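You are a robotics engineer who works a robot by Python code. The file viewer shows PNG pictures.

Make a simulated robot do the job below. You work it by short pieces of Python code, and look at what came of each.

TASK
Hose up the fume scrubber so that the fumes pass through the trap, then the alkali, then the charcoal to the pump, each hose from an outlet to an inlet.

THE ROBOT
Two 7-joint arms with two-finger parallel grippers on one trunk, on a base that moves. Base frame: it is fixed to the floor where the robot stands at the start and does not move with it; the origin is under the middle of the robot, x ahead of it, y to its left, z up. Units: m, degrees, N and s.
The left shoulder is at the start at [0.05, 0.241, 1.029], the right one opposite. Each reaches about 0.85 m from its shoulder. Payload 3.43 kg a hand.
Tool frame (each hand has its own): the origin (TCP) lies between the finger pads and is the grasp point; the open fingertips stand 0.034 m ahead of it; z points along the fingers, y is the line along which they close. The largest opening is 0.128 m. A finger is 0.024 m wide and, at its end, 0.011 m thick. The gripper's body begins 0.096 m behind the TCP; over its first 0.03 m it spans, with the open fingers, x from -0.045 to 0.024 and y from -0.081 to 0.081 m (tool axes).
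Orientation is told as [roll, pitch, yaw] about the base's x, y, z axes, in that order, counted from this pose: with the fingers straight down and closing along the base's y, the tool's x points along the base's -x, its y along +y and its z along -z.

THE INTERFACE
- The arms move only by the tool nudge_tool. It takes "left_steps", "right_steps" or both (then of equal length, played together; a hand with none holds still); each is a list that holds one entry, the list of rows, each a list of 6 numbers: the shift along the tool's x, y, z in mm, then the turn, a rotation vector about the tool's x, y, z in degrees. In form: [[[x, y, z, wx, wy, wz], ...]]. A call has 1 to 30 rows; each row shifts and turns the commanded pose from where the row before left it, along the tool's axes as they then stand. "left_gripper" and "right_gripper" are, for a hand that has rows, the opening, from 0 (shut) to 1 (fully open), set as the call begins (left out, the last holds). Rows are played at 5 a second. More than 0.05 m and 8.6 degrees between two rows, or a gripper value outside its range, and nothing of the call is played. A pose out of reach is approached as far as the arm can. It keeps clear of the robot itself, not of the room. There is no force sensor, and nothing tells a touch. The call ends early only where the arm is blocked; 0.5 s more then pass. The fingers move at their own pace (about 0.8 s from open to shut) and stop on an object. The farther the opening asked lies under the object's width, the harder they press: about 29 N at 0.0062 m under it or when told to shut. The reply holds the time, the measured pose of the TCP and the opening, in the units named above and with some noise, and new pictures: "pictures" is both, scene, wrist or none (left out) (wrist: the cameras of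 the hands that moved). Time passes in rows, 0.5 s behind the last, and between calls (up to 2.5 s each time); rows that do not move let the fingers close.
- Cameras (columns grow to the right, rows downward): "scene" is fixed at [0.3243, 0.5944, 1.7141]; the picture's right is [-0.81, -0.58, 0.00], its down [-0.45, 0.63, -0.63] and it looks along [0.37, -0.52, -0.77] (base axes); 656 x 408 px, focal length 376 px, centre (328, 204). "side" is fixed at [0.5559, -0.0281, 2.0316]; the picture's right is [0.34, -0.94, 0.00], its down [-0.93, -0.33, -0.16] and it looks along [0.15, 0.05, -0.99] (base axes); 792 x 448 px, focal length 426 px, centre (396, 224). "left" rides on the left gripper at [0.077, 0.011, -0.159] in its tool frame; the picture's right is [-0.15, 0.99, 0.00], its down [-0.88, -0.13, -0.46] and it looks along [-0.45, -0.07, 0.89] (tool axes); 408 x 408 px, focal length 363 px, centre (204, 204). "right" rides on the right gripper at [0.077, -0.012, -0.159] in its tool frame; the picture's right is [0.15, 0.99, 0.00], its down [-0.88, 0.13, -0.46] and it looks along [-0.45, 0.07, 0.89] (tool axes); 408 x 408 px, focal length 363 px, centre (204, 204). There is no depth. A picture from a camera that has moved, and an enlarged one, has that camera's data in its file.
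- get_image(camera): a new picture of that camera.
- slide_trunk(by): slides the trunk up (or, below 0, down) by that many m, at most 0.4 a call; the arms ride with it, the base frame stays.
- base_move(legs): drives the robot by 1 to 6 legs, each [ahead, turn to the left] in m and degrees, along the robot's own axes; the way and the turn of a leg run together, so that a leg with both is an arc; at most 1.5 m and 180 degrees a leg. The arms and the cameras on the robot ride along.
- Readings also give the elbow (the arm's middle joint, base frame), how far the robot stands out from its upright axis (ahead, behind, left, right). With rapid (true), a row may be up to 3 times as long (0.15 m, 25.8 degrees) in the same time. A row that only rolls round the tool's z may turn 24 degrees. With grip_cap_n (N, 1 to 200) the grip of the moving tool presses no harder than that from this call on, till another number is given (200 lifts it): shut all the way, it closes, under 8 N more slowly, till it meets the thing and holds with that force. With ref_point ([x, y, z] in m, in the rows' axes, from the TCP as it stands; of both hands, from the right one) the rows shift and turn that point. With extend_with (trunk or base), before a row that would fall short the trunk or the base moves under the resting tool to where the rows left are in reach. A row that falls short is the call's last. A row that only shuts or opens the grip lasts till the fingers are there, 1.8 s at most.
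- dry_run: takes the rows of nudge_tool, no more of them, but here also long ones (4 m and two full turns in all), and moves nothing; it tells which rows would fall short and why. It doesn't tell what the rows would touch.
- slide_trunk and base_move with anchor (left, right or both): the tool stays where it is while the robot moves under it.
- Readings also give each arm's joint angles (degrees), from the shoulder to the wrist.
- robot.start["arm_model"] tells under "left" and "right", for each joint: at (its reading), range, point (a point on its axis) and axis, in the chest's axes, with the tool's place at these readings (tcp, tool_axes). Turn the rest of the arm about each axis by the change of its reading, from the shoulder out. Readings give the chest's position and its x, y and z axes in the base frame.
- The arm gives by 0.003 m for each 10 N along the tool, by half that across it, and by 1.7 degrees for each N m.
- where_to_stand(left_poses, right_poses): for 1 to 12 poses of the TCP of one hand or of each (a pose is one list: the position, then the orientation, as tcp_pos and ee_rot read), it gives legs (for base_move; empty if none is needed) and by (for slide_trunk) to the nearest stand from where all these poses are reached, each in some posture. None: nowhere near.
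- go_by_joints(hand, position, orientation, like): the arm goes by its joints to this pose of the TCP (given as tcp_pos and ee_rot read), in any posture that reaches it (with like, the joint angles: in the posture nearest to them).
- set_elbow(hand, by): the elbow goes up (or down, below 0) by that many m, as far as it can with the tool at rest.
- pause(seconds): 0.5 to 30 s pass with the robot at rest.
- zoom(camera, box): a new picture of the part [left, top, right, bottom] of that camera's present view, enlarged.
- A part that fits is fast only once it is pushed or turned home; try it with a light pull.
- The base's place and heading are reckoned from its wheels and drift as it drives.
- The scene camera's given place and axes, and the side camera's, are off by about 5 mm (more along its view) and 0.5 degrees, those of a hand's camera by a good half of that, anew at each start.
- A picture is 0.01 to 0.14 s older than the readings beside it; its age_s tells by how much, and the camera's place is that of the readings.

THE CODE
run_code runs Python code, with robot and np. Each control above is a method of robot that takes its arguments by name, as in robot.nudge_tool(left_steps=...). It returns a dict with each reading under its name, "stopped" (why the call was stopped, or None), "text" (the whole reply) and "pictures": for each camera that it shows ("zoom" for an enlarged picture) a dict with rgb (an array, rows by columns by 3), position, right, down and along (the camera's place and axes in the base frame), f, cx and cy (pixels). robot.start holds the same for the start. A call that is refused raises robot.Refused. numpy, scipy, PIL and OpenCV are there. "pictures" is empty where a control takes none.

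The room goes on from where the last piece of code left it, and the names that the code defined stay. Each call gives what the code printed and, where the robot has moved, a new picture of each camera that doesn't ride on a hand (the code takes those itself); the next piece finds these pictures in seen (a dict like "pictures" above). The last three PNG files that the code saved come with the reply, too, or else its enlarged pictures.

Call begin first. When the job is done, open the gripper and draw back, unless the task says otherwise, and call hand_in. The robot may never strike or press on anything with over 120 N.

Request:
begin()

```text
The code runs in /workdir/runs/start0.
t: 0.0
left_tcp_pos: [0.2834, 0.1114, 1.1737]
left_ee_rot: [-0.1, -0.2, 0.0]
left_finger_gap: 0.1278
left_joint angles: [146.6, 27.0, -87.4, 88.2, -36.1, 115.2, -104.5]
left_elbow: [0.2055, 0.3666, 1.2668]
right_tcp_pos: [0.4085, -0.1639, 1.1929]
right_ee_rot: [0.0, 0.1, 0.0]
right_finger_gap: 0.1281
right_joint angles: [151.7, 19.3, -117.2, 62.1, -37.8, 115.2, -139.4]
right_elbow: [0.1971, -0.3251, 1.2904]
trunk travel left (down, up): [-0.2, 0.201]
robot x, y, heading: [0.0004, -0.0025, 0.2]
stands out: [0.457, 0.28, 0.426, 0.401]
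chest position: [0.0006, 0.0, 1.0292]
chest axes: [[1.0, 0.0, 0.0], [0.0, 1.0, 0.0], [0.0, 0.0, 1.0]]
at 0 s; pictures: scene, side
```

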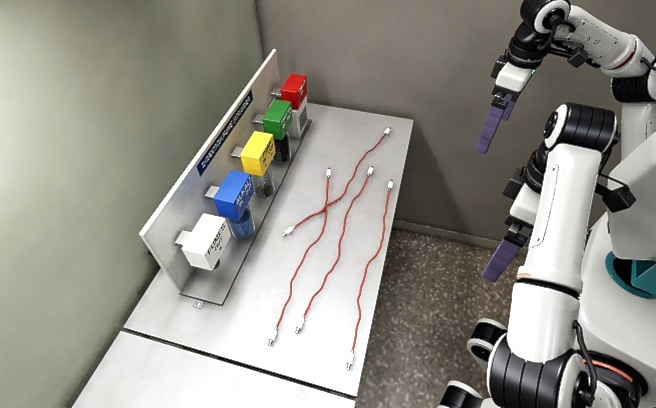

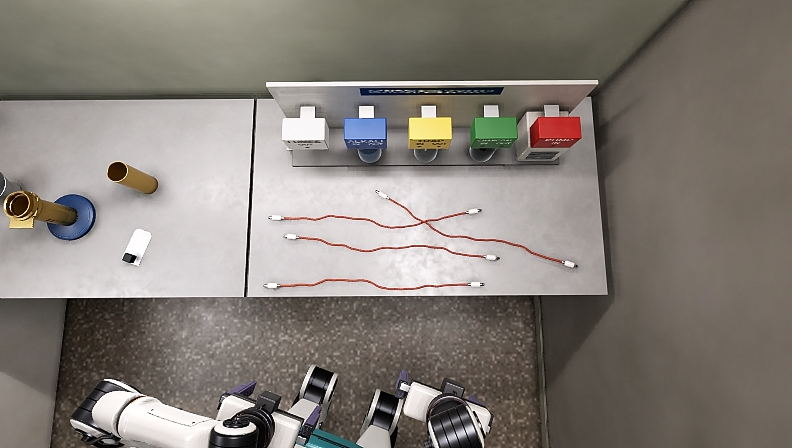

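```python
import json
print({k:v for k,v in robot.start.items() if k not in('pictures','text')})
from PIL import Image
def save(p,name):
    Image.fromarray(np.asarray(p['rgb']).astype('uint8')).save(name)
r=robot.zoom(camera='side',box=[260,70,440,180]); print(r['pictures'].keys()); save(r['pictures']['zoom'],'a.png')
r=robot.zoom(camera='side',box=[430,70,610,180]); save(r['pictures']['zoom'],'b.png')
r=robot.zoom(camera='scene',box=[140,50,340,320]); save(r['pictures']['zoom'],'c.png')
print({k:v for k,v in r['pictures']['zoom'].items() if k!='rgb'})
```

```text
{'stopped': None, 't': 0.0, 'left_tcp_pos': [0.2834, 0.1114, 1.1737], 'left_ee_rot': [-0.1, -0.2, 0.0], 'left_finger_gap': 0.1278, 'left_joint angles': [146.6, 27.0, -87.4, 88.2, -36.1, 115.2, -104.5], 'left_elbow': [0.2055, 0.3666, 1.2668], 'right_tcp_pos': [0.4085, -0.1639, 1.1929], 'right_ee_rot': [0.0, 0.1, 0.0], 'right_finger_gap': 0.1281, 'right_joint angles': [151.7, 19.3, -117.2, 62.1, -37.8, 115.2, -139.4], 'right_elbow': [0.1971, -0.3251, 1.2904], 'trunk travel left (down, up)': [-0.2, 0.201], 'robot x, y, heading': [0.0004, -0.0025, 0.2], 'stands out': [0.457, 0.28, 0.426, 0.401], 'chest position': [0.0006, 0.0, 1.0292], 'chest axes': [[1.0, 0.0, 0.0], [0.0, 1.0, 0.0], [0.0, 0.0, 1.0]], 'arm_model': {'left': {'at': [146.59, 27.04, -87.42, 88.24, -36.14, 115.16, -104.49], 'range': [[-66.0, 170.0], [-23.0, 147.0], [-147.0, 147.0], [2.0, 144.0], [-164.0, 164.0], [-115.0, 115.0], [-172.0, 172.0]], 'point': [[0.05, 0.1767, 0.0], [0.05, 0.2411, 0.0], [0.0956, 0.2834, 0.0691], [0.2063, 0.3643, 0.2386], [0.2378, 0.2899, 0.2941], [0.2842, 0.1113, 0.3812], [0.2842, 0.1112, 0.3262]], 'axis': [[0.0, -1.0, 0.0], [-0.8348, 0.0, 0.5506], [-0.4904, -0.4546, -0.7435], [0.8452, -0.04, -0.5329], [-0.2275, 0.8754, -0.4265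], [0.9678, 0.2518, 0.0006], [-0.001, 0.0013, 1.0]], 'slides': [False, False, False, False, False, False, False], 'tcp': [0.2844, 0.111, 0.1452], 'tool_axes': [[-1.0, -0.0017, -0.001], [-0.0017, 1.0, -0.0013], [0.001, -0.0013, -1.0]]}, 'right': {'at': [151.72, 19.28, -117.17, 62.14, -37.77, 115.16, -139.42], 'range': [[-66.0, 170.0], [-23.0, 147.0], [-147.0, 147.0], [2.0, 144.0], [-164.0, 164.0], [-115.0, 115.0], [-172.0, 172.0]], 'point': [[0.05, -0.1768, 0.0], [0.05, -0.2412, 0.0], [0.0916, -0.2719, 0.0773], [0.1995, -0.3267, 0.2585], [0.2683, -0.2839, 0.3137], [0.4086, -0.164, 0.4006], [0.4086, -0.1639, 0.3456]], 'axis': [[0.0, -1.0, 0.0], [0.8807, 0.0, -0.4738], [0.4472, -0.3302, 0.8313], [-0.7121, 0.431, 0.5543], [0.6875, 0.5881, 0.426], [-0.6501, 0.7598, 0.0001], [0.0006, 0.0007, -1.0]], 'slides': [False, False, False, False, False, False, False], 'tcp': [0.4087, -0.1638, 0.1646], 'tool_axes': [[-1.0, 0.0004, -0.0006], [0.0004, 1.0, 0.0007], [0.0006, 0.0007, -1.0]]}}}
dict_keys(['zoom'])
{'position': array([0.3243, 0.5944, 1.7141]), 'right': array([-0.8111, -0.5849,  0.    ]), 'down': array([-0.4519,  0.6266, -0.6349]), 'along': array([ 0.3714, -0.515 , -0.7726]), 'f': 567.9, 'cx': 461.0, 'cy': 232.7, 'age_s': 0.091}
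at 0 s; pictures: a.png, b.png, c.png
```

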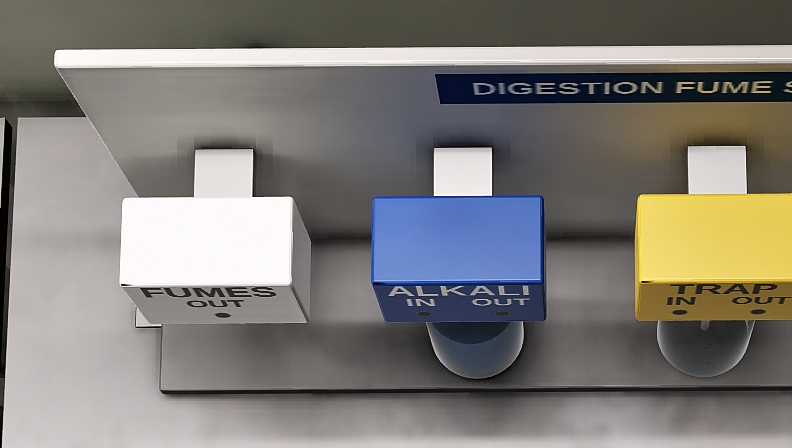

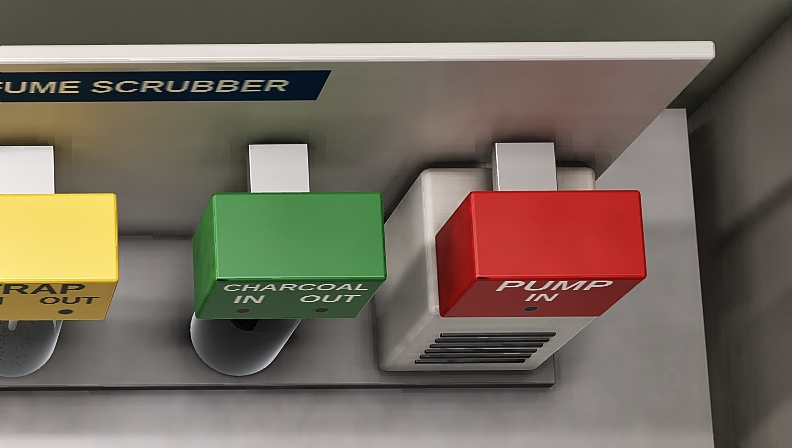

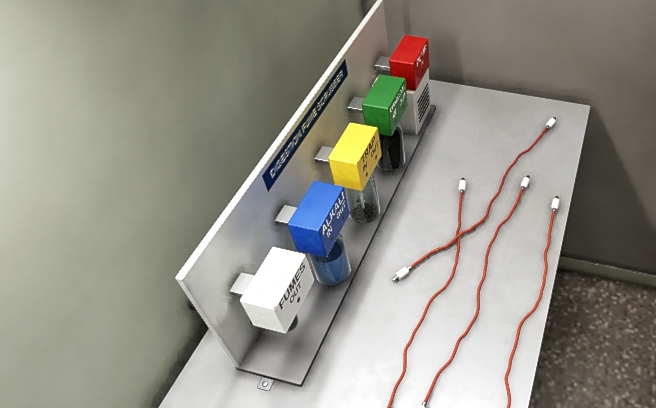

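```python
r=robot.zoom(camera='side',box=[255,180,405,300]); save(r['pictures']['zoom'],'a.png')
r=robot.zoom(camera='side',box=[440,180,600,300]); save(r['pictures']['zoom'],'b.png')
r=robot.zoom(camera='scene',box=[250,300,380,385]); save(r['pictures']['zoom'],'c.png')
for c in ['scene','side']:
    print({k:v for k,v in robot.start['pictures'][c].items() if k!='rgb'})
```

```text
{'position': array([0.3243, 0.5944, 1.7141]), 'right': array([-0.8111, -0.5849,  0.    ]), 'down': array([-0.4519,  0.6266, -0.6349]), 'along': array([ 0.3714, -0.515 , -0.7726]), 'f': 375.8, 'cx': 328.0, 'cy': 204.0, 'age_s': 0.091}
{'position': array([ 0.5559, -0.0281,  2.0316]), 'right': array([ 0.3367, -0.9416,  0.    ]), 'down': array([-0.9294, -0.3323, -0.1606]), 'along': array([ 0.1512,  0.0541, -0.987 ]), 'f': 425.6, 'cx': 396.0, 'cy': 224.0, 'age_s': 0.1}
at 0 s; pictures: a.png, b.png, c.png
```

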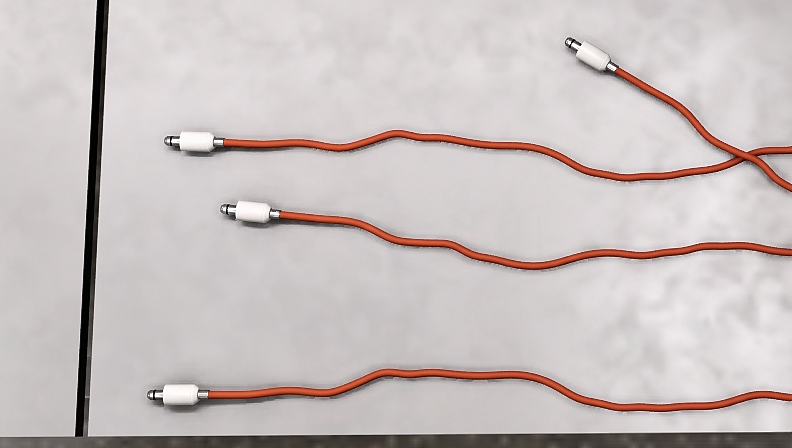

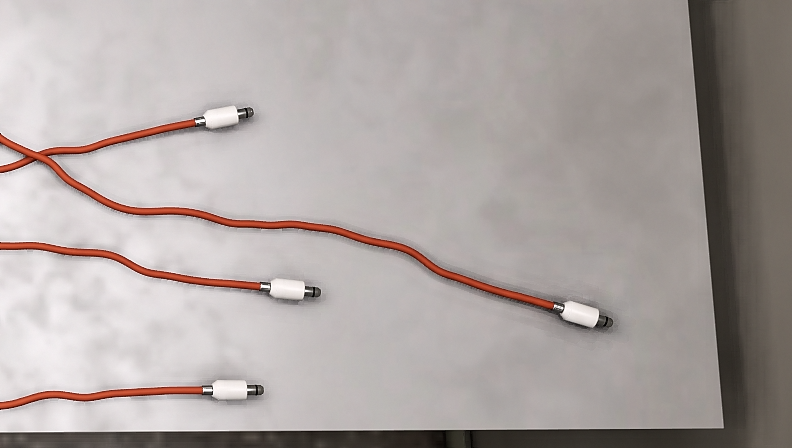

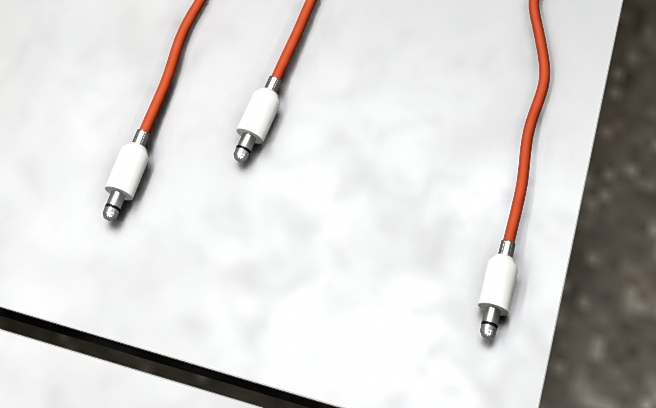

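```python
from scipy.spatial.transform import Rotation as Rot
np.set_printoptions(precision=4,suppress=True,linewidth=150)
def ray(p,u,v):
    d=np.array(p['along'])+np.array(p['right'])*(u-p['cx'])/p['f']+np.array(p['down'])*(v-p['cy'])/p['f']
    return np.array(p['position']),d/np.linalg.norm(d)
def tri(*rs):
    A=np.zeros((3,3));b=np.zeros(3)
    for o,d in rs:
        M=np.eye(3)-np.outer(d,d);A+=M;b+=M@o
    x=np.linalg.solve(A,b)
    return x,[round(float(np.linalg.norm(np.cross(x-o,d))),4) for o,d in rs]
def proj(p,X):
    d=np.array(X)-p['position'];z=d@p['along']
    return np.array([p['cx']+p['f']*(d@p['right'])/z,p['cy']+p['f']*(d@p['down'])/z])
def onz(p,u,v,z):
    o,d=ray(p,u,v);return o+d*(z-o[2])/d[2]
SC=robot.start['pictures']['scene'];SD=robot.start['pictures']['side']
a=[(387,131),(328,173),(370,171),(390,185),(288,231),(272,339),(300,325),(351,361),(413,120),(139,234),(275,49)]
b=[(570,264),(474,211),(490,258),(476,284),(381,194),(275,217),(291,237),(271,286),(608,294),(267,83),(598,81)]
for x,y in zip(a,b): print(tri(ray(SC,*x),ray(SD,*y)))
r=robot.zoom(camera='scene',box=[175,165,275,275]); Z1=r['pictures']['zoom'];save(Z1,'a.png')
r=robot.zoom(camera='scene',box=[230,70,330,180]); Z2=r['pictures']['zoom'];save(Z2,'b.png')
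```

```text
(array([ 0.8163, -0.4914,  0.7471]), [0.0023, 0.0023])
(array([ 0.8736, -0.1696,  0.7436]), [0.0014, 0.0014])
(array([ 0.7515, -0.2579,  0.7534]), [0.0023, 0.0023])
(array([ 0.6626, -0.2433,  0.75  ]), [0.0008, 0.0008])
(array([0.8235, 0.1165, 0.7547]), [0.0006, 0.0006])
(array([0.6463, 0.3988, 0.7441]), [0.0024, 0.0024])
(array([0.607 , 0.3286, 0.7505]), [0.0003, 0.0003])
(array([0.4491, 0.3279, 0.7547]), [0.002, 0.002])
(array([ 0.7704, -0.6277,  0.7358]), [0.0023, 0.0023])
(array([0.9381, 0.4529, 1.0335]), [0.0006, 0.0006])
(array([ 1.2239, -0.3298,  1.031 ]), [0.0004, 0.0004])
at 0 s; pictures: a.png, b.png
```

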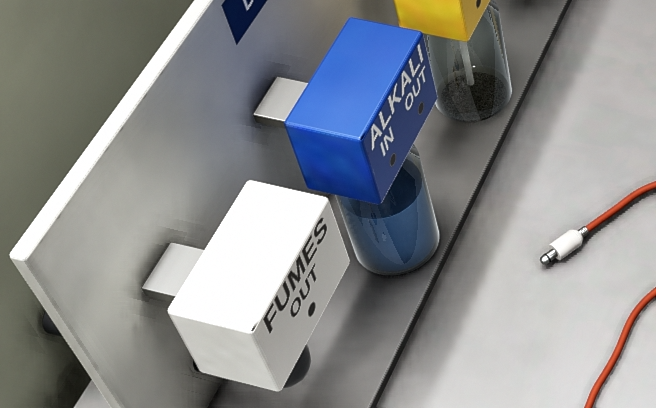

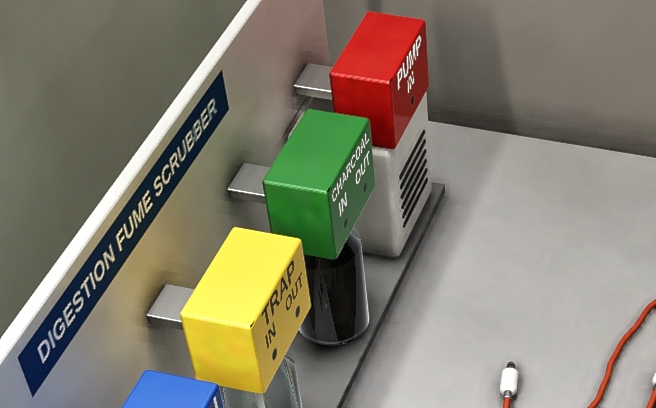

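```python
Za=robot.zoom(camera='side',box=[260,70,440,180])['pictures']['zoom']
Zb=robot.zoom(camera='side',box=[430,70,610,180])['pictures']['zoom']
P={}
for n,za,pa,zb,pb in [('F_out',Z1,(311.5,309),Za,(222,315)),('A_in',Z1,(393.5,160),Za,(424,313.5)),('A_out',Z1,(420.5,108),Za,(502,313)),
  ('T_in',Z2,(274.5,354),Za,(680,312)),('T_out',Z2,(298,312),Za,(758,311)),('C_in',Z2,(346,222.5),Zb,(243.5,310.5)),('C_out',Z2,(365.5,188),Zb,(321.5,310)),('P_in',Z2,(411,100),Zb,(531,308.5))]:
    x,e=tri(ray(za,*pa),ray(zb,*pb));P[n]=x;print(n,x,e)
d=P['F_out']-P['P_in'];print(d,np.degrees(np.arctan2(-d[0],d[1])))
for za,pa,zb,pb in [(Z1,(168,309),Za,(122,197)),(Z1,(248,181),Za,(292,197)),(Z1,(327,197),Za,(292,285)),(Z1,(250,331),Za,(121,286)),(Z1,(279,390),Za,(146,323))]:
    print(tri(ray(za,*pa),ray(zb,*pb)))
```

```text
F_out [0.8463 0.3347 0.9104] [0.0004, 0.0004]
A_in [0.8935 0.2069 0.909 ] [0.0005, 0.0005]
A_out [0.912  0.1577 0.9089] [0.0, 0.0]
T_in [0.9539 0.0447 0.9076] [0.0002, 0.0002]
T_out [ 0.9724 -0.0049  0.9066] [0.0001, 0.0001]
C_in [ 1.0139 -0.118   0.9067] [0.0005, 0.0005]
C_out [ 1.0328 -0.1679  0.9045] [0.0004, 0.0004]
P_in [ 1.0836 -0.3014  0.9032] [0.0016, 0.0016]
[-0.2373  0.6362  0.0072] 20.451968074429026
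(array([0.8836, 0.4064, 0.9673]), [0.0009, 0.0009])
(array([0.9227, 0.3044, 0.9631]), [0.0002, 0.0002])
(array([0.8671, 0.2828, 0.9643]), [0.0006, 0.0006])
(array([0.8292, 0.3861, 0.965 ]), [0.0006, 0.0006])
(array([0.8278, 0.3869, 0.8941]), [0.0003, 0.0003])
at 0 s; pictures: 010_zoom.png, 011_zoom.png
```

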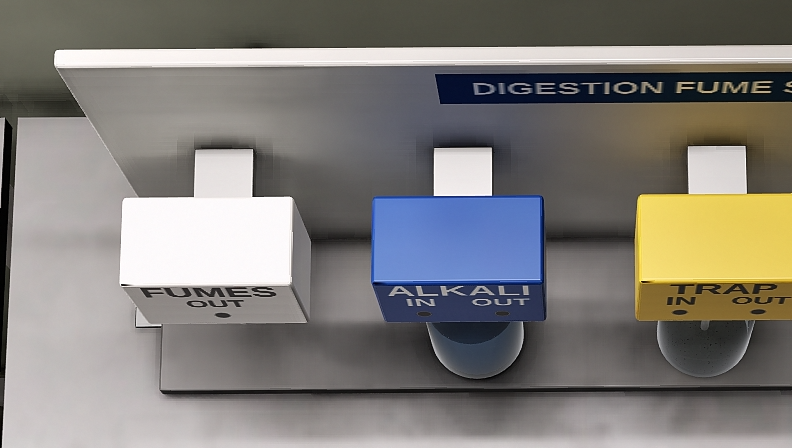

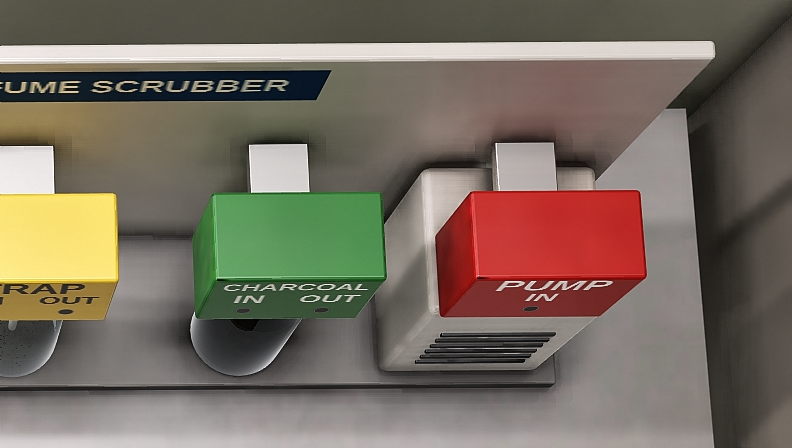

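```python
R0=np.diag([-1.,1,-1])
def e2R(e): return Rot.from_euler('xyz',e,degrees=True).as_matrix()@R0
def R2e(R): return Rot.from_matrix(R@R0).as_euler('xyz',degrees=True)
S={'r':robot.start}
def upd(r):
    if 'left_tcp_pos' in r: S['r']=r
    if r.get('stopped'): print('STOPPED:',r['stopped'])
    return r
def pose(h): 
    r=S['r'];return np.array(r[h+'_tcp_pos']),e2R(r[h+'_ee_rot'])
def st(h=None):
    r=S['r']
    for k in ([h] if h else ['left','right']):
        print(k,r[k+'_tcp_pos'],r[k+'_ee_rot'],'gap',r[k+'_finger_gap'],'q',r[k+'_joint angles'],'elb',r[k+'_elbow'])
    if not h: print('t',r['t'],'base',r['robot x, y, heading'],'out',r['stands out'],'chest',r['chest position'],r['trunk travel left (down, up)'])
def img(c):
    r=robot.get_image(camera=c);upd(r);return r['pictures'][c]
def zm(c,box):
    r=robot.zoom(camera=c,box=[int(round(x)) for x in box]);upd(r);return r['pictures']['zoom']
L=img('left');Rr=img('right');save(L,'a.png');save(Rr,'b.png')
r=robot.get_image(camera='left');print(r['text'])
TH=np.radians(20.4);U=np.array([np.cos(TH),np.sin(TH),0]);W=np.array([-np.sin(TH),np.cos(TH),0]);Zv=np.array([0,0,1.])
def uw(x): return np.array([x@U,x@W,x[2]])
def xy(u,w,z): return u*U+w*W+z*Zv
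for px in [(322,367),(388,392),(540,300),(545,440),(68,300),(50,440)]:
    print(px,uw(onz(SD,*px,0.1)),uw(onz(SD,*px,0.0)),onz(SD,*px,0.1))
```

```text
taken
(322, 367) [0.1979 0.1066 0.1   ] [0.1817 0.1235 0.    ] [0.1484 0.1689 0.1   ]
(388, 392) [ 0.0905 -0.1801  0.1   ] [ 0.0688 -0.1781  0.    ] [ 0.1477 -0.1373  0.1   ]
(540, 300) [ 0.4733 -0.8631  0.1   ] [ 0.4714 -0.8963  0.    ] [ 0.7445 -0.6439  0.1   ]
(545, 440) [-0.112  -0.8451  0.1   ] [-0.1442 -0.8774  0.    ] [ 0.1896 -0.8311  0.1   ]
(68, 300) [0.5    1.2459 0.1   ] [0.4994 1.3218 0.    ] [0.0343 1.342  0.1   ]
(50, 440) [-0.0854  1.2573  0.1   ] [-0.1163  1.3338  0.    ] [-0.5183  1.1486  0.1   ]
at 0 s; pictures: a.png, b.png
```

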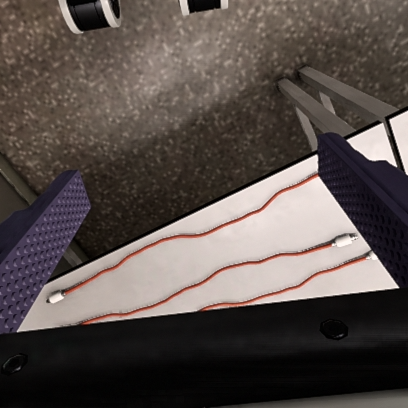

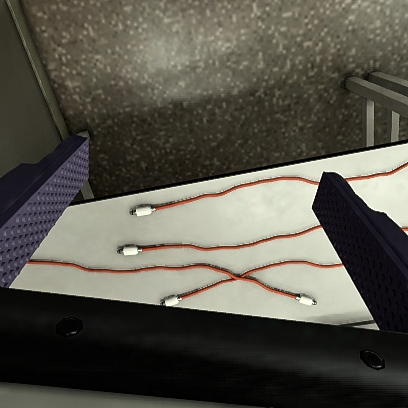

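```python
tgt=xy(0.15,-0.25,0);b=S['r']['robot x, y, heading']
d=tgt[:2]-np.array(b[:2]);br=np.degrees(np.arctan2(d[1],d[0]));print(br,np.linalg.norm(d))
r=upd(robot.base_move(legs=[[0,br-b[2]],[float(np.linalg.norm(d)),0],[0,20.4-br]]));st()
print(uw(np.array(S['r']['robot x, y, heading'])*[1,1,0]))
```

```text
-38.29939162357488 0.28967921620375714
left [0.4627, 0.0286, 1.1742] [-0.1, -0.1, 21.6] gap 0.1278 q [146.5, 27.1, -87.3, 88.3, -36.2, 115.2, -104.4] elb [0.297, 0.2357, 1.2671]
right [0.6781, -0.1834, 1.1936] [0.0, 0.0, 21.2] gap 0.1281 q [151.6, 19.3, -117.0, 62.1, -37.9, 115.3, -139.4] elb [0.5452, -0.4098, 1.287]
t 6.5 base [0.239, -0.1806, 21.4] out [0.457, 0.28, 0.426, 0.401] chest [0.238, -0.1786, 1.0299] [-0.2, 0.201]
[ 0.1611 -0.2526  0.    ]
at 7 s; pictures: scene, side
```

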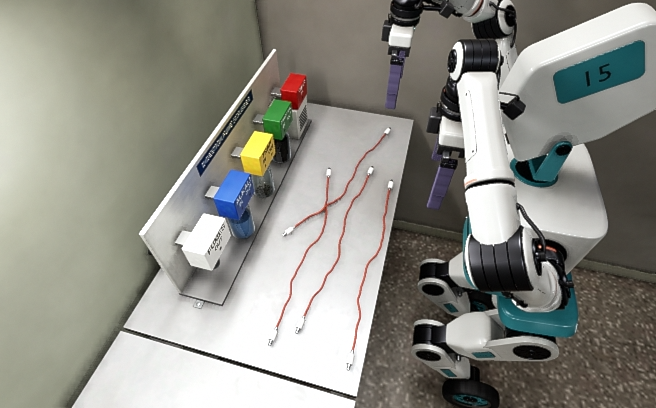

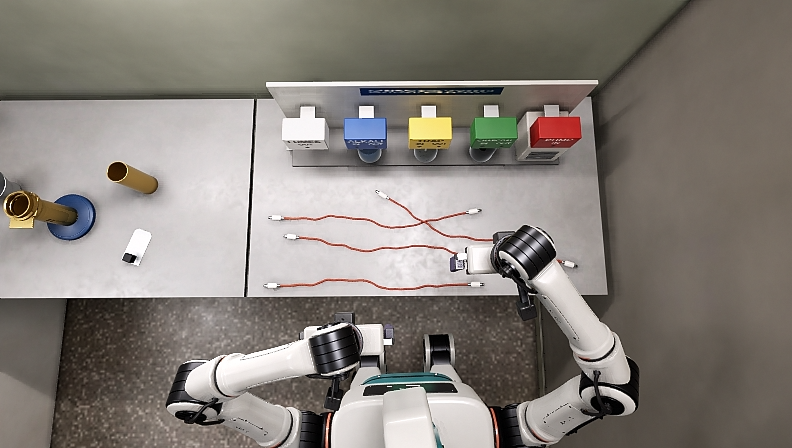

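```python
r=upd(robot.base_move(legs=[[0.11,-1.0]]));st()
print(uw(np.array(S['r']['robot x, y, heading'])*[1,1,0]))
def ori(yaw,tilt):
    # yaw: direction the plug nose (-tool x) points, relative to rig normal; tilt: fingers lean toward the nose
    return Rot.from_euler('z',np.degrees(TH)+yaw,degrees=True).as_matrix()@Rot.from_euler('y',-tilt,degrees=True).as_matrix()@R0
print(ori(0,20))
def rows_between(p0,Ra,p1,Rb,step=0.03,astep=6.0,n=None):
    rv=Rot.from_matrix(Ra.T@Rb).as_rotvec()
    if n is None: n=max(1,int(np.ceil(max(np.linalg.norm(p1-p0)/step,np.degrees(np.linalg.norm(rv))/astep))))
    rows=[];Rc=Ra
    for i in range(n):
        rows.append([float(x) for x in list(Rc.T@(p1-p0)/n*1000)+list(np.degrees(rv)/n)])
        Rc=Rc@Rot.from_rotvec(rv/n).as_matrix()
    return rows
def dry(h,wps):
    p,R=pose(h);rows=[]
    for p1,R1 in wps:
        rows+=rows_between(p,R,p1,R1,step=0.15,astep=30);p,R=p1,R1
    r=robot.dry_run(**{h+'_steps':[rows]});print(h,len(rows),r['text'])
dry('left',[(xy(0.7,0.0,1.0),ori(0,20)),(xy(0.89,0.02,0.93),ori(0,20)),(xy(0.89,-0.17,0.93),ori(0,20)),(xy(0.75,0.15,0.9),ori(90,20)),(xy(0.75,0.15,0.77),ori(90,20)),(xy(0.535,0.15,0.77),ori(90,20))])
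dry('right',[(xy(0.7,-0.5,1.0),ori(0,20)),(xy(0.89,-0.66,0.93),ori(0,20)),(xy(0.89,-0.29,0.93),ori(0,20)),(xy(0.75,-0.46,0.9),ori(-90,20)),(xy(0.75,-0.46,0.77),ori(-90,20)),(xy(0.535,-0.46,0.77),ori(-90,20)),(xy(0.6,-0.74,0.77),ori(-110,20))])
```

```text
left [0.5691, 0.0636, 1.1734] [-0.1, 0.0, 20.4] gap 0.1278 q [146.5, 27.1, -87.3, 88.3, -36.2, 115.2, -104.4] elb [0.4094, 0.271, 1.2678]
right [0.7801, -0.15, 1.1939] [0.0, 0.1, 20.3] gap 0.1281 q [151.6, 19.3, -117.0, 62.1, -37.9, 115.2, -139.4] elb [0.6427, -0.373, 1.2851]
t 8.1 base [0.3433, -0.1392, 20.6] out [0.457, 0.28, 0.426, 0.401] chest [0.3409, -0.1407, 1.0283] [-0.2, 0.201]
[ 0.2732 -0.2501  0.    ]
[[-0.8808 -0.3486  0.3206]
 [-0.3276  0.9373  0.1192]
 [-0.342   0.     -0.9397]]
left 12 every row is in reach
right 15 every row is in reach
at 8 s; pictures: scene, side
```

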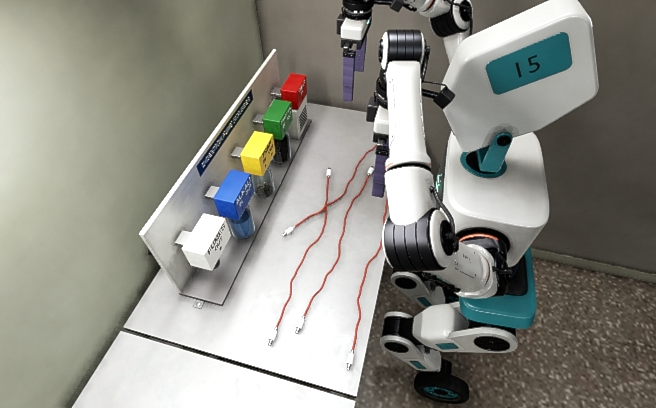

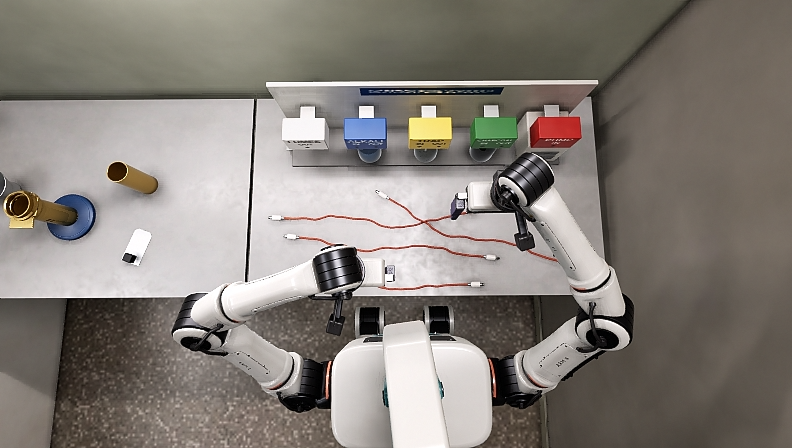

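```python
CMD={h:pose(h) for h in ['left','right']}
def move(left=None,right=None,lg=None,rg=None,step=0.03,astep=6.0,n=None,hold=0,**kw):
    # left/right: (pos,R) targets; rows are counted from the tracked commanded pose
    T={h:t for h,t in(('left',left),('right',right)) if t is not None}
    if n is None: n=max(len(rows_between(*CMD[h],*t,step=step,astep=astep)) for h,t in T.items())
    RW={h:rows_between(*CMD[h],*t,n=n)+[[0.]*6]*hold for h,t in T.items()}
    N=n+hold
    for i in range(0,N,30):
        a={h+'_steps':[RW[h][i:i+30]] for h in T}
        if lg is not None: a['left_gripper']=lg
        if rg is not None: a['right_gripper']=rg
        r=upd(robot.nudge_tool(**a,**kw))
        if r.get('stopped'):
            print(r['text'])
            for h in T: CMD[h]=pose(h)
            return r
    for h,t in T.items():
        CMD[h]=(np.array(t[0]),np.array(t[1]))
    return r
def err(h):
    p,R=pose(h);return uw(p-CMD[h][0])*1000,np.degrees(Rot.from_matrix(CMD[h][1].T@R).as_rotvec())
def rep(*hs):
    for h in hs or ('left','right'):
        r=S['r'];print(h,'uwz',uw(pose(h)[0]),'err',*[np.round(e,1) for e in err(h)],'gap',r[h+'_finger_gap'],'q',r[h+'_joint angles'],'elb',np.round(uw(np.array(r[h+'_elbow'])),2),'t',r['t'])
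r=move(left=(xy(0.80,-0.07,1.0),ori(0,20)),right=(xy(0.80,-0.49,1.0),ori(0,20)));rep();print(r['text'])
for i in range(4):
    upd(robot.pause(seconds=0.5));rep()
for i in range(3):
    L=img('left');print({k:v for k,v in L.items() if k!='rgb'})
Rr=img('right');save(L,'a.png');save(Rr,'b.png')
```

```text
left uwz [ 0.8028 -0.0685  0.9999] err [ 2.8  1.5 -0.1] [-0.   0.1 -0.1] gap 0.1278 q [126.1, 37.0, -104.4, 93.1, -77.3, 84.9, -126.0] elb [0.53 0.16 1.18] t 10.8
right uwz [ 0.8016 -0.4907  0.9991] err [ 1.6 -0.7 -0.9] [-0.1 -0.2 -0. ] gap 0.1281 q [139.4, 41.2, -123.5, 94.7, -68.9, 75.9, -135.7] elb [ 0.49 -0.69  1.2 ] t 10.8
t: 10.8
left_tcp_pos: [0.7763, 0.2156, 0.9999]
left_ee_rot: [0.0, -19.9, 20.5]
left_finger_gap: 0.1278
left_joint angles: [126.1, 37.0, -104.4, 93.1, -77.3, 84.9, -126.0]
left_elbow: [0.4437, 0.3377, 1.1758]
right_tcp_pos: [0.9224, -0.1805, 0.9991]
right_ee_rot: [0.1, -20.2, 20.4]
right_finger_gap: 0.1281
right_joint angles: [139.4, 41.2, -123.5, 94.7, -68.9, 75.9, -135.7]
right_elbow: [0.6972, -0.4731, 1.2041]
left joints allow a turn about the tool's z of: [40.0, -310.0]
right joints allow a turn about the tool's z of: [310.0, -40.0]
trunk travel left (down, up): [-0.2, 0.201]
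robot x, y, heading: [0.3437, -0.1391, 20.6]
stands out: [0.554, 0.28, 0.481, 0.507]
chest position: [0.3413, -0.1404, 1.0281]
chest axes: [[0.9377, 0.3474, 0.0002], [-0.3474, 0.9377, -0.0001], [-0.0002, 0.0, 1.0]]
left uwz [ 0.8021 -0.0684  1.0011] err [2.1 1.6 1.1] [-0.1 -0.1 -0.1] gap 0.1278 q [126.2, 36.9, -104.4, 93.1, -77.5, 84.9, -125.8] elb [0.53 0.16 1.18] t 11.3
right uwz [ 0.8015 -0.4907  0.9992] err [ 1.5 -0.7 -0.8] [-0.1 -0.2 -0. ] gap 0.1281 q [139.4, 41.2, -123.5, 94.7, -68.9, 75.9, -135.6] elb [ 0.49 -0.69  1.2 ] t 11.3
left uwz [ 0.802  -0.0685  1.0012] err [2.  1.5 1.2] [-0.1 -0.1 -0.1] gap 0.1278 q [126.2, 36.9, -104.4, 93.2, -77.5, 84.9, -125.8] elb [0.53 0.16 1.18] t 11.8
right uwz [ 0.8015 -0.4907  0.9993] err [ 1.5 -0.7 -0.7] [-0.1 -0.2  0.1] gap 0.1281 q [139.4, 41.2, -123.5, 94.7, -68.9, 75.9, -135.6] elb [ 0.49 -0.69  1.2 ] t 11.8
left uwz [ 0.802  -0.0685  1.0012] err [2.  1.5 1.2] [-0.1 -0.1 -0.1] gap 0.1278 q [126.2, 36.9, -104.4, 93.1, -77.5, 84.9, -125.8] elb [0.53 0.16 1.18] t 12.3
right uwz [ 0.8015 -0.4907  0.9993] err [ 1.5 -0.7 -0.7] [-0.1 -0.2  0.1] gap 0.1281 q [139.4, 41.2, -123.5, 94.7, -68.9, 75.9, -135.6] elb [ 0.49 -0.69  1.2 ] t 12.3
left uwz [ 0.802  -0.0685  1.0011] err [2.  1.5 1.1] [-0.1 -0.1 -0.1] gap 0.1278 q [126.2, 36.9, -104.4, 93.1, -77.5, 84.9, -125.8] elb [0.53 0.16 1.18] t 12.8
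right uwz [ 0.8015 -0.4907  0.9993] err [ 1.5 -0.7 -0.7] [-0.1 -0.2  0.1] gap 0.1281 q [139.4, 41.2, -123.5, 94.7, -68.9, 75.9, -135.6] elb [ 0.49 -0.69  1.2 ] t 12.8
{'position': array([0.6539, 0.1817, 1.1232]), 'right': array([-0.2189,  0.9745,  0.0495]), 'down': array([0.6733, 0.1141, 0.7306]), 'along': array([ 0.7062,  0.1933, -0.681 ]), 'f': 362.9, 'cx': 204.0, 'cy': 204.0, 'age_s': 0.096}
{'position': array([0.6539, 0.1817, 1.1232]), 'right': array([-0.2189,  0.9745,  0.0495]), 'down': array([0.6733, 0.1141, 0.7306]), 'along': array([ 0.7062,  0.1933, -0.681 ]), 'f': 362.9, 'cx': 204.0, 'cy': 204.0, 'age_s': 0.096}
{'position': array([0.6539, 0.1817, 1.1232]), 'right': array([-0.2189,  0.9745,  0.0495]), 'down': array([0.6733, 0.1141, 0.7306]), 'along': array([ 0.7062,  0.1933, -0.681 ]), 'f': 362.9, 'cx': 204.0, 'cy': 204.0, 'age_s': 0.096}
at 13 s; pictures: scene, side, a.png, b.png
```

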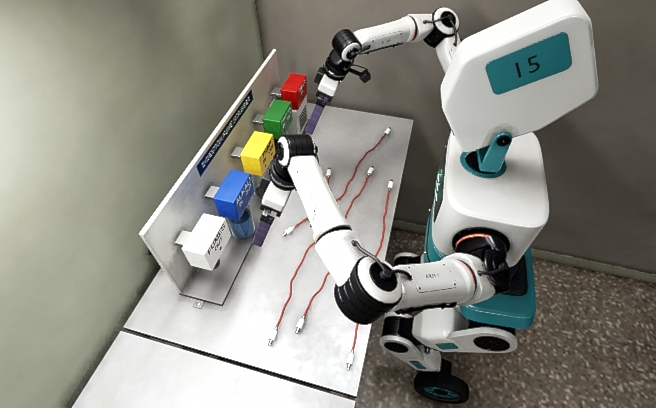

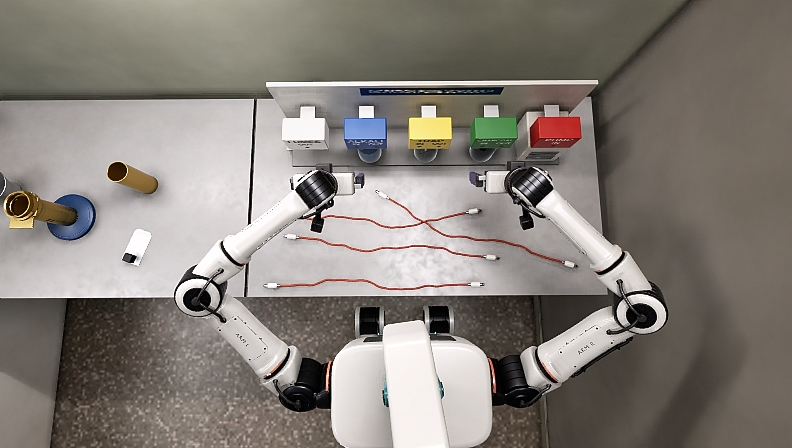

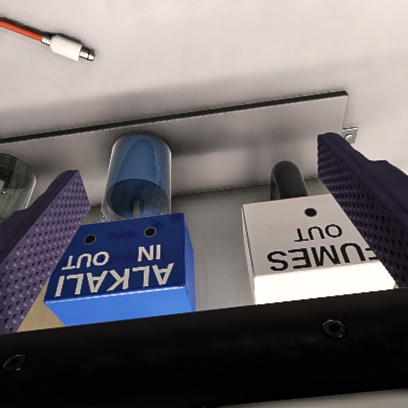

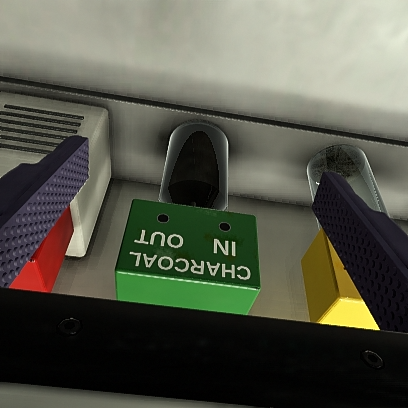

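```python
for n in P: print(n,proj(L,P[n]),proj(Rr,P[n]))
def zat(c,u,v,s=34): return zm(c,[u-s,v-s,u+s,v+s])
z1=zat('left',311,212);z2=zat('left',150,232);z3=zat('right',163,218);z4=zat('right',224,227)
def grid(ps,name,cols=2,rot=False):
    ims=[np.asarray(p['rgb'] if isinstance(p,dict) else p).astype('uint8') for p in ps]
    if rot: ims=[i[::-1,::-1] for i in ims]
    h=max(i.shape[0] for i in ims);w=max(i.shape[1] for i in ims)
    rows=(len(ims)+cols-1)//cols;G=np.zeros((h*rows,w*cols,3),'uint8')
    for k,i in enumerate(ims): G[(k//cols)*h:(k//cols)*h+i.shape[0],(k%cols)*w:(k%cols)*w+i.shape[1]]=i
    Image.fromarray(G).save(name)
grid([z1,z2,z3,z4],'a.png');print(z1['f'],z1['cx'],z1['cy'],z1['rgb'].shape,z1['along'])
```

```text
F_out [316.8121 194.0961] [713.5527 274.2058]
A_in [160.3706 212.7043] [583.3762 255.8412]
A_out [102.4502 220.2928] [531.443  249.1804]
T_in [-25.2083 235.5284] [408.6208 231.9387]
T_out [-78.9571 241.7154] [352.7202 223.8637]
C_in [-198.8041  256.7945] [222.176  206.3417]
C_out [-247.9079  261.7144] [162.3016 196.9377]
P_in [-376.6658  278.0666] [ -3.274 174.82 ]
2177.3 -438.0 156.0 (408, 408, 3) [ 0.7062  0.1933 -0.681 ]
at 13 s; pictures: a.png
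```

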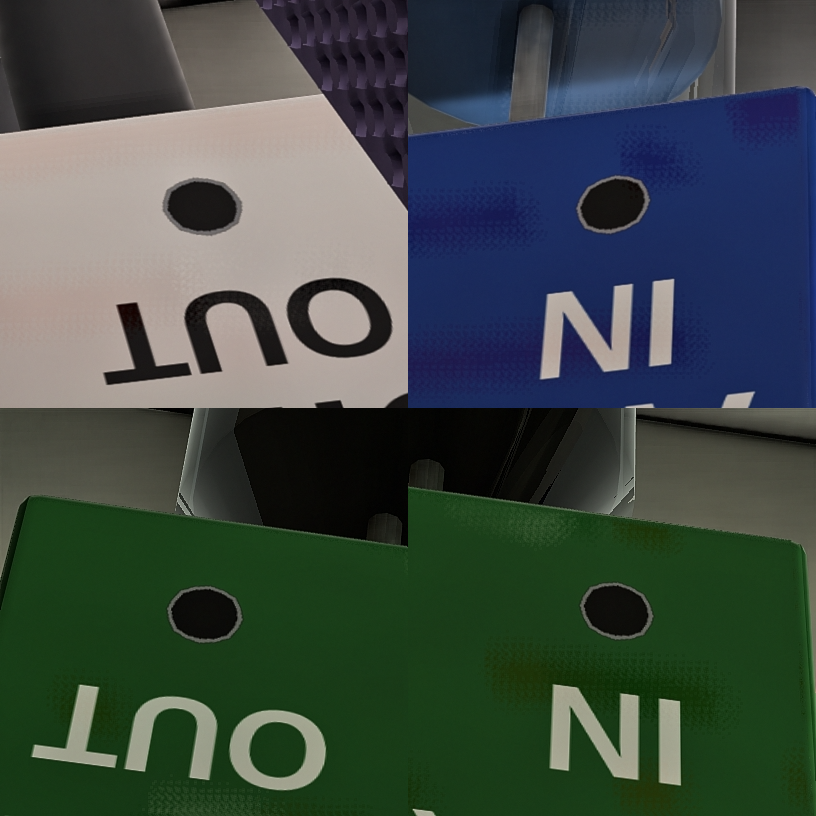

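```python
import cv2
def find_hole(z,exp_d=None,near=None):
    im=np.asarray(z['rgb']).astype('uint8');mx=cv2.GaussianBlur(im.max(2),(0,0),1.0)
    best=None
    for th in (30,36,42,50,60,72):
        n,lab,stt,cen=cv2.connectedComponentsWithStats((mx<th).astype('uint8'))
        for i in range(1,n):
            x,y,w,h,a=stt[i]
            if a<500 or a>16000 or x==0 or y==0 or x+w>=im.shape[1] or y+h>=im.shape[0]: continue
            cs,_=cv2.findContours((lab==i).astype('uint8'),cv2.RETR_EXTERNAL,cv2.CHAIN_APPROX_NONE)
            c=max(cs,key=len);(cx,cy),(a1,a2),an=cv2.fitEllipse(c)
            fill=a/(np.pi*a1*a2/4)
            if not(0.95<fill<1.1) or min(a1,a2)/max(a1,a2)<0.35: continue
            if exp_d and not(0.7<max(a1,a2)/exp_d<1.35): continue
            dist=np.hypot(cx-(near or (204,204))[0],cy-(near or (204,204))[1])
            if best is None or dist<best[0]-10: best=(dist,cx+0.5,cy+0.5,max(a1,a2))
    return best
for z in (z1,z2,z3,z4): print(find_hole(z))
OBS=[]
Pg={n:P[n]+np.array([0.004,-0.002,0.012]) for n in P}
for n in P: print(n,proj(L,Pg[n]),proj(Rr,Pg[n]))
def survey(h,names=None):
    c=img(h);p,R=pose(h);out=[]
    for n in names or Pg:
        u,v=proj(c,Pg[n])
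        if not(40<u<368 and 40<v<300): continue
        z=zat(h,u,v);dd=(Pg[n]-z['position'])@z['along']
        b=find_hole(z,exp_d=0.0095*z['f']/dd)
        if b: 
            OBS.append(dict(h=h,n=n,cam={k:z[k] for k in z if k!='rgb'},uv=(b[1],b[2]),p=p,R=R));out.append((n,round(b[1]),round(b[2]),round(b[3]*dd/z['f']*1000,1)))
        else: out.append((n,None))
    print(h,out);return c
survey('left');survey('right')
```

```text
(np.float64(3.059165905109356), 202.18385314941406, 206.4984893798828, 64.96349334716797)
(np.float64(0.5039169068743612), 205.00238037109375, 204.46067810058594, 61.880348205566406)
(np.float64(1.8028644007170789), 204.7340087890625, 206.28761291503906, 63.749168395996094)
(np.float64(4.357277368636585), 208.57931518554688, 202.96864318847656, 62.4833869934082)
F_out [316.2782 207.2898] [718.1218 286.3901]
A_in [156.9987 225.8341] [585.6892 267.9901]
A_out [ 98.0712 233.412 ] [532.8249 261.3282]
T_in [-31.714 248.569] [407.7269 244.0297]
T_out [-86.3126 254.6982] [350.7601 235.905 ]
C_in [-208.0323  269.7499] [217.6254 218.3639]
C_out [-257.8171  274.5563] [156.5536 208.8461]
P_in [-388.3543  290.7773] [-12.4895 186.589 ]
left [('F_out', 172, 237, np.float64(9.1)), ('A_in', 163, 240, np.float64(8.9)), ('A_out', 156, 243, np.float64(9.3))]
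right [('T_out', None), ('C_in', 245, 257, np.float64(9.0)), ('C_out', 241, 260, np.float64(9.2))]
at 13 s; pictures: 040_zoom.png, 041_zoom.png, 042_zoom.png
```

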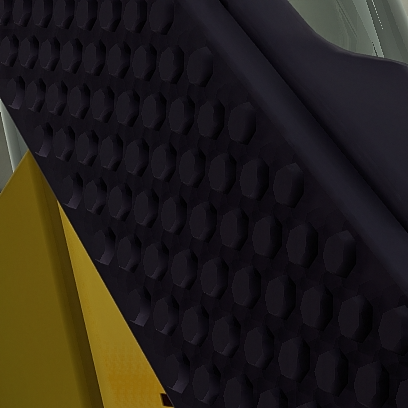

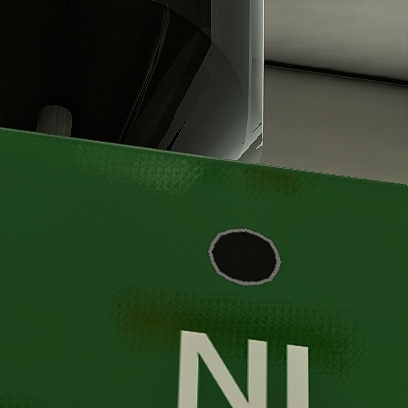

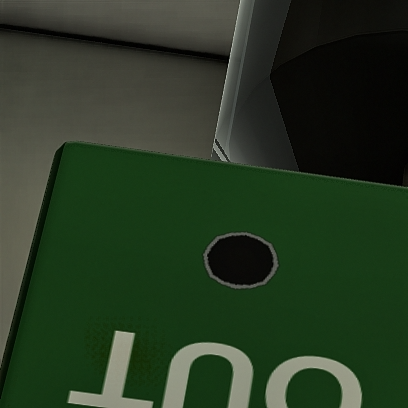

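```python
Pg={n:P[n]+np.array([0.006,-0.004,0.017]) for n in P}
poses=[((0.85,0.0,0.96,0,20),(0.85,-0.33,0.96,0,20)),
       ((0.85,-0.13,0.96,0,20),(0.85,-0.49,0.96,0,20)),
       ((0.84,-0.28,0.96,0,20),(0.85,-0.62,0.96,0,20)),
       ((0.81,-0.15,0.96,-25,35),(0.82,-0.60,0.96,-20,35)),
       ((0.82,-0.05,0.95,10,40),(0.82,-0.42,0.95,25,35)),
       ((0.84,-0.12,1.0,25,5),(0.84,-0.47,1.0,-25,5))]
def PS(u,w,z,yaw,tilt): return (xy(u,w,z),ori(yaw,tilt))
dry('left',[PS(*a) for a,b in poses]);dry('right',[PS(*b) for a,b in poses])
ims=[]
for a,b in poses[:3]:
    r=move(left=PS(*a),right=PS(*b),hold=3);rep()
    if r['stopped']: break
    ims+=[survey('left'),survey('right')]
grid(ims,'a.png',rot=True)
```

```text
left 9 every row is in reach
right 10 every row is in reach
left uwz [0.852  0.0005 0.9605] err [2.  0.5 0.5] [-0.1 -0.1 -0.1] gap 0.1278 q [119.9, 42.1, -106.7, 85.9, -82.0, 80.7, -137.7] elb [0.54 0.19 1.14] t 14.9
right uwz [ 0.8525 -0.3295  0.9604] err [2.5 0.5 0.4] [-0.1 -0.2  0.1] gap 0.1281 q [127.3, 14.5, -119.3, 77.4, -67.2, 70.5, -125.3] elb [ 0.57 -0.55  1.21] t 14.9
left [('F_out', 173, 208, np.float64(8.8))]
right [('T_in', 261, 224, np.float64(9.1)), ('T_out', 258, 227, np.float64(9.2))]
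left uwz [ 0.8486 -0.1306  0.9606] err [-1.4 -0.6  0.6] [-0.1 -0.1 -0.1] gap 0.1278 q [118.8, 24.6, -104.7, 82.0, -80.6, 80.4, -124.3] elb [0.58 0.1  1.17] t 16.7
right uwz [ 0.8521 -0.4904  0.9619] err [ 2.1 -0.4  1.9] [-0.1 -0.2 -0. ] gap 0.1281 q [131.7, 36.4, -125.4, 85.9, -70.0, 70.0, -139.4] elb [ 0.52 -0.66  1.19] t 16.7
left [('A_in', 189, 202, np.float64(8.8)), ('A_out', 178, 204, np.float64(9.1))]
right [('C_in', 281, 218, np.float64(9.2)), ('C_out', 275, 225, np.float64(9.3))]
left uwz [ 0.842  -0.2803  0.96  ] err [ 2.  -0.3  0. ] [-0.1 -0.1 -0.1] gap 0.1278 q [116.2, 0.5, -101.6, 64.1, -79.4, 82.5, -117.6] elb [ 0.6  -0.03  1.16] t 18.6
right uwz [ 0.8523 -0.6202  0.9583] err [ 2.3 -0.2 -1.7] [-0.1 -0.2 -0. ] gap 0.1281 q [127.9, 51.5, -120.2, 80.2, -76.0, 76.3, -155.9] elb [ 0.49 -0.72  1.15] t 18.6
left [('A_out', None), ('T_in', 205, 212, np.float64(9.1)), ('T_out', 191, 213, np.float64(9.4))]
right [('C_out', None), ('P_in', 308, 231, np.float64(9.4))]
at 19 s; pictures: scene, side, a.png
```

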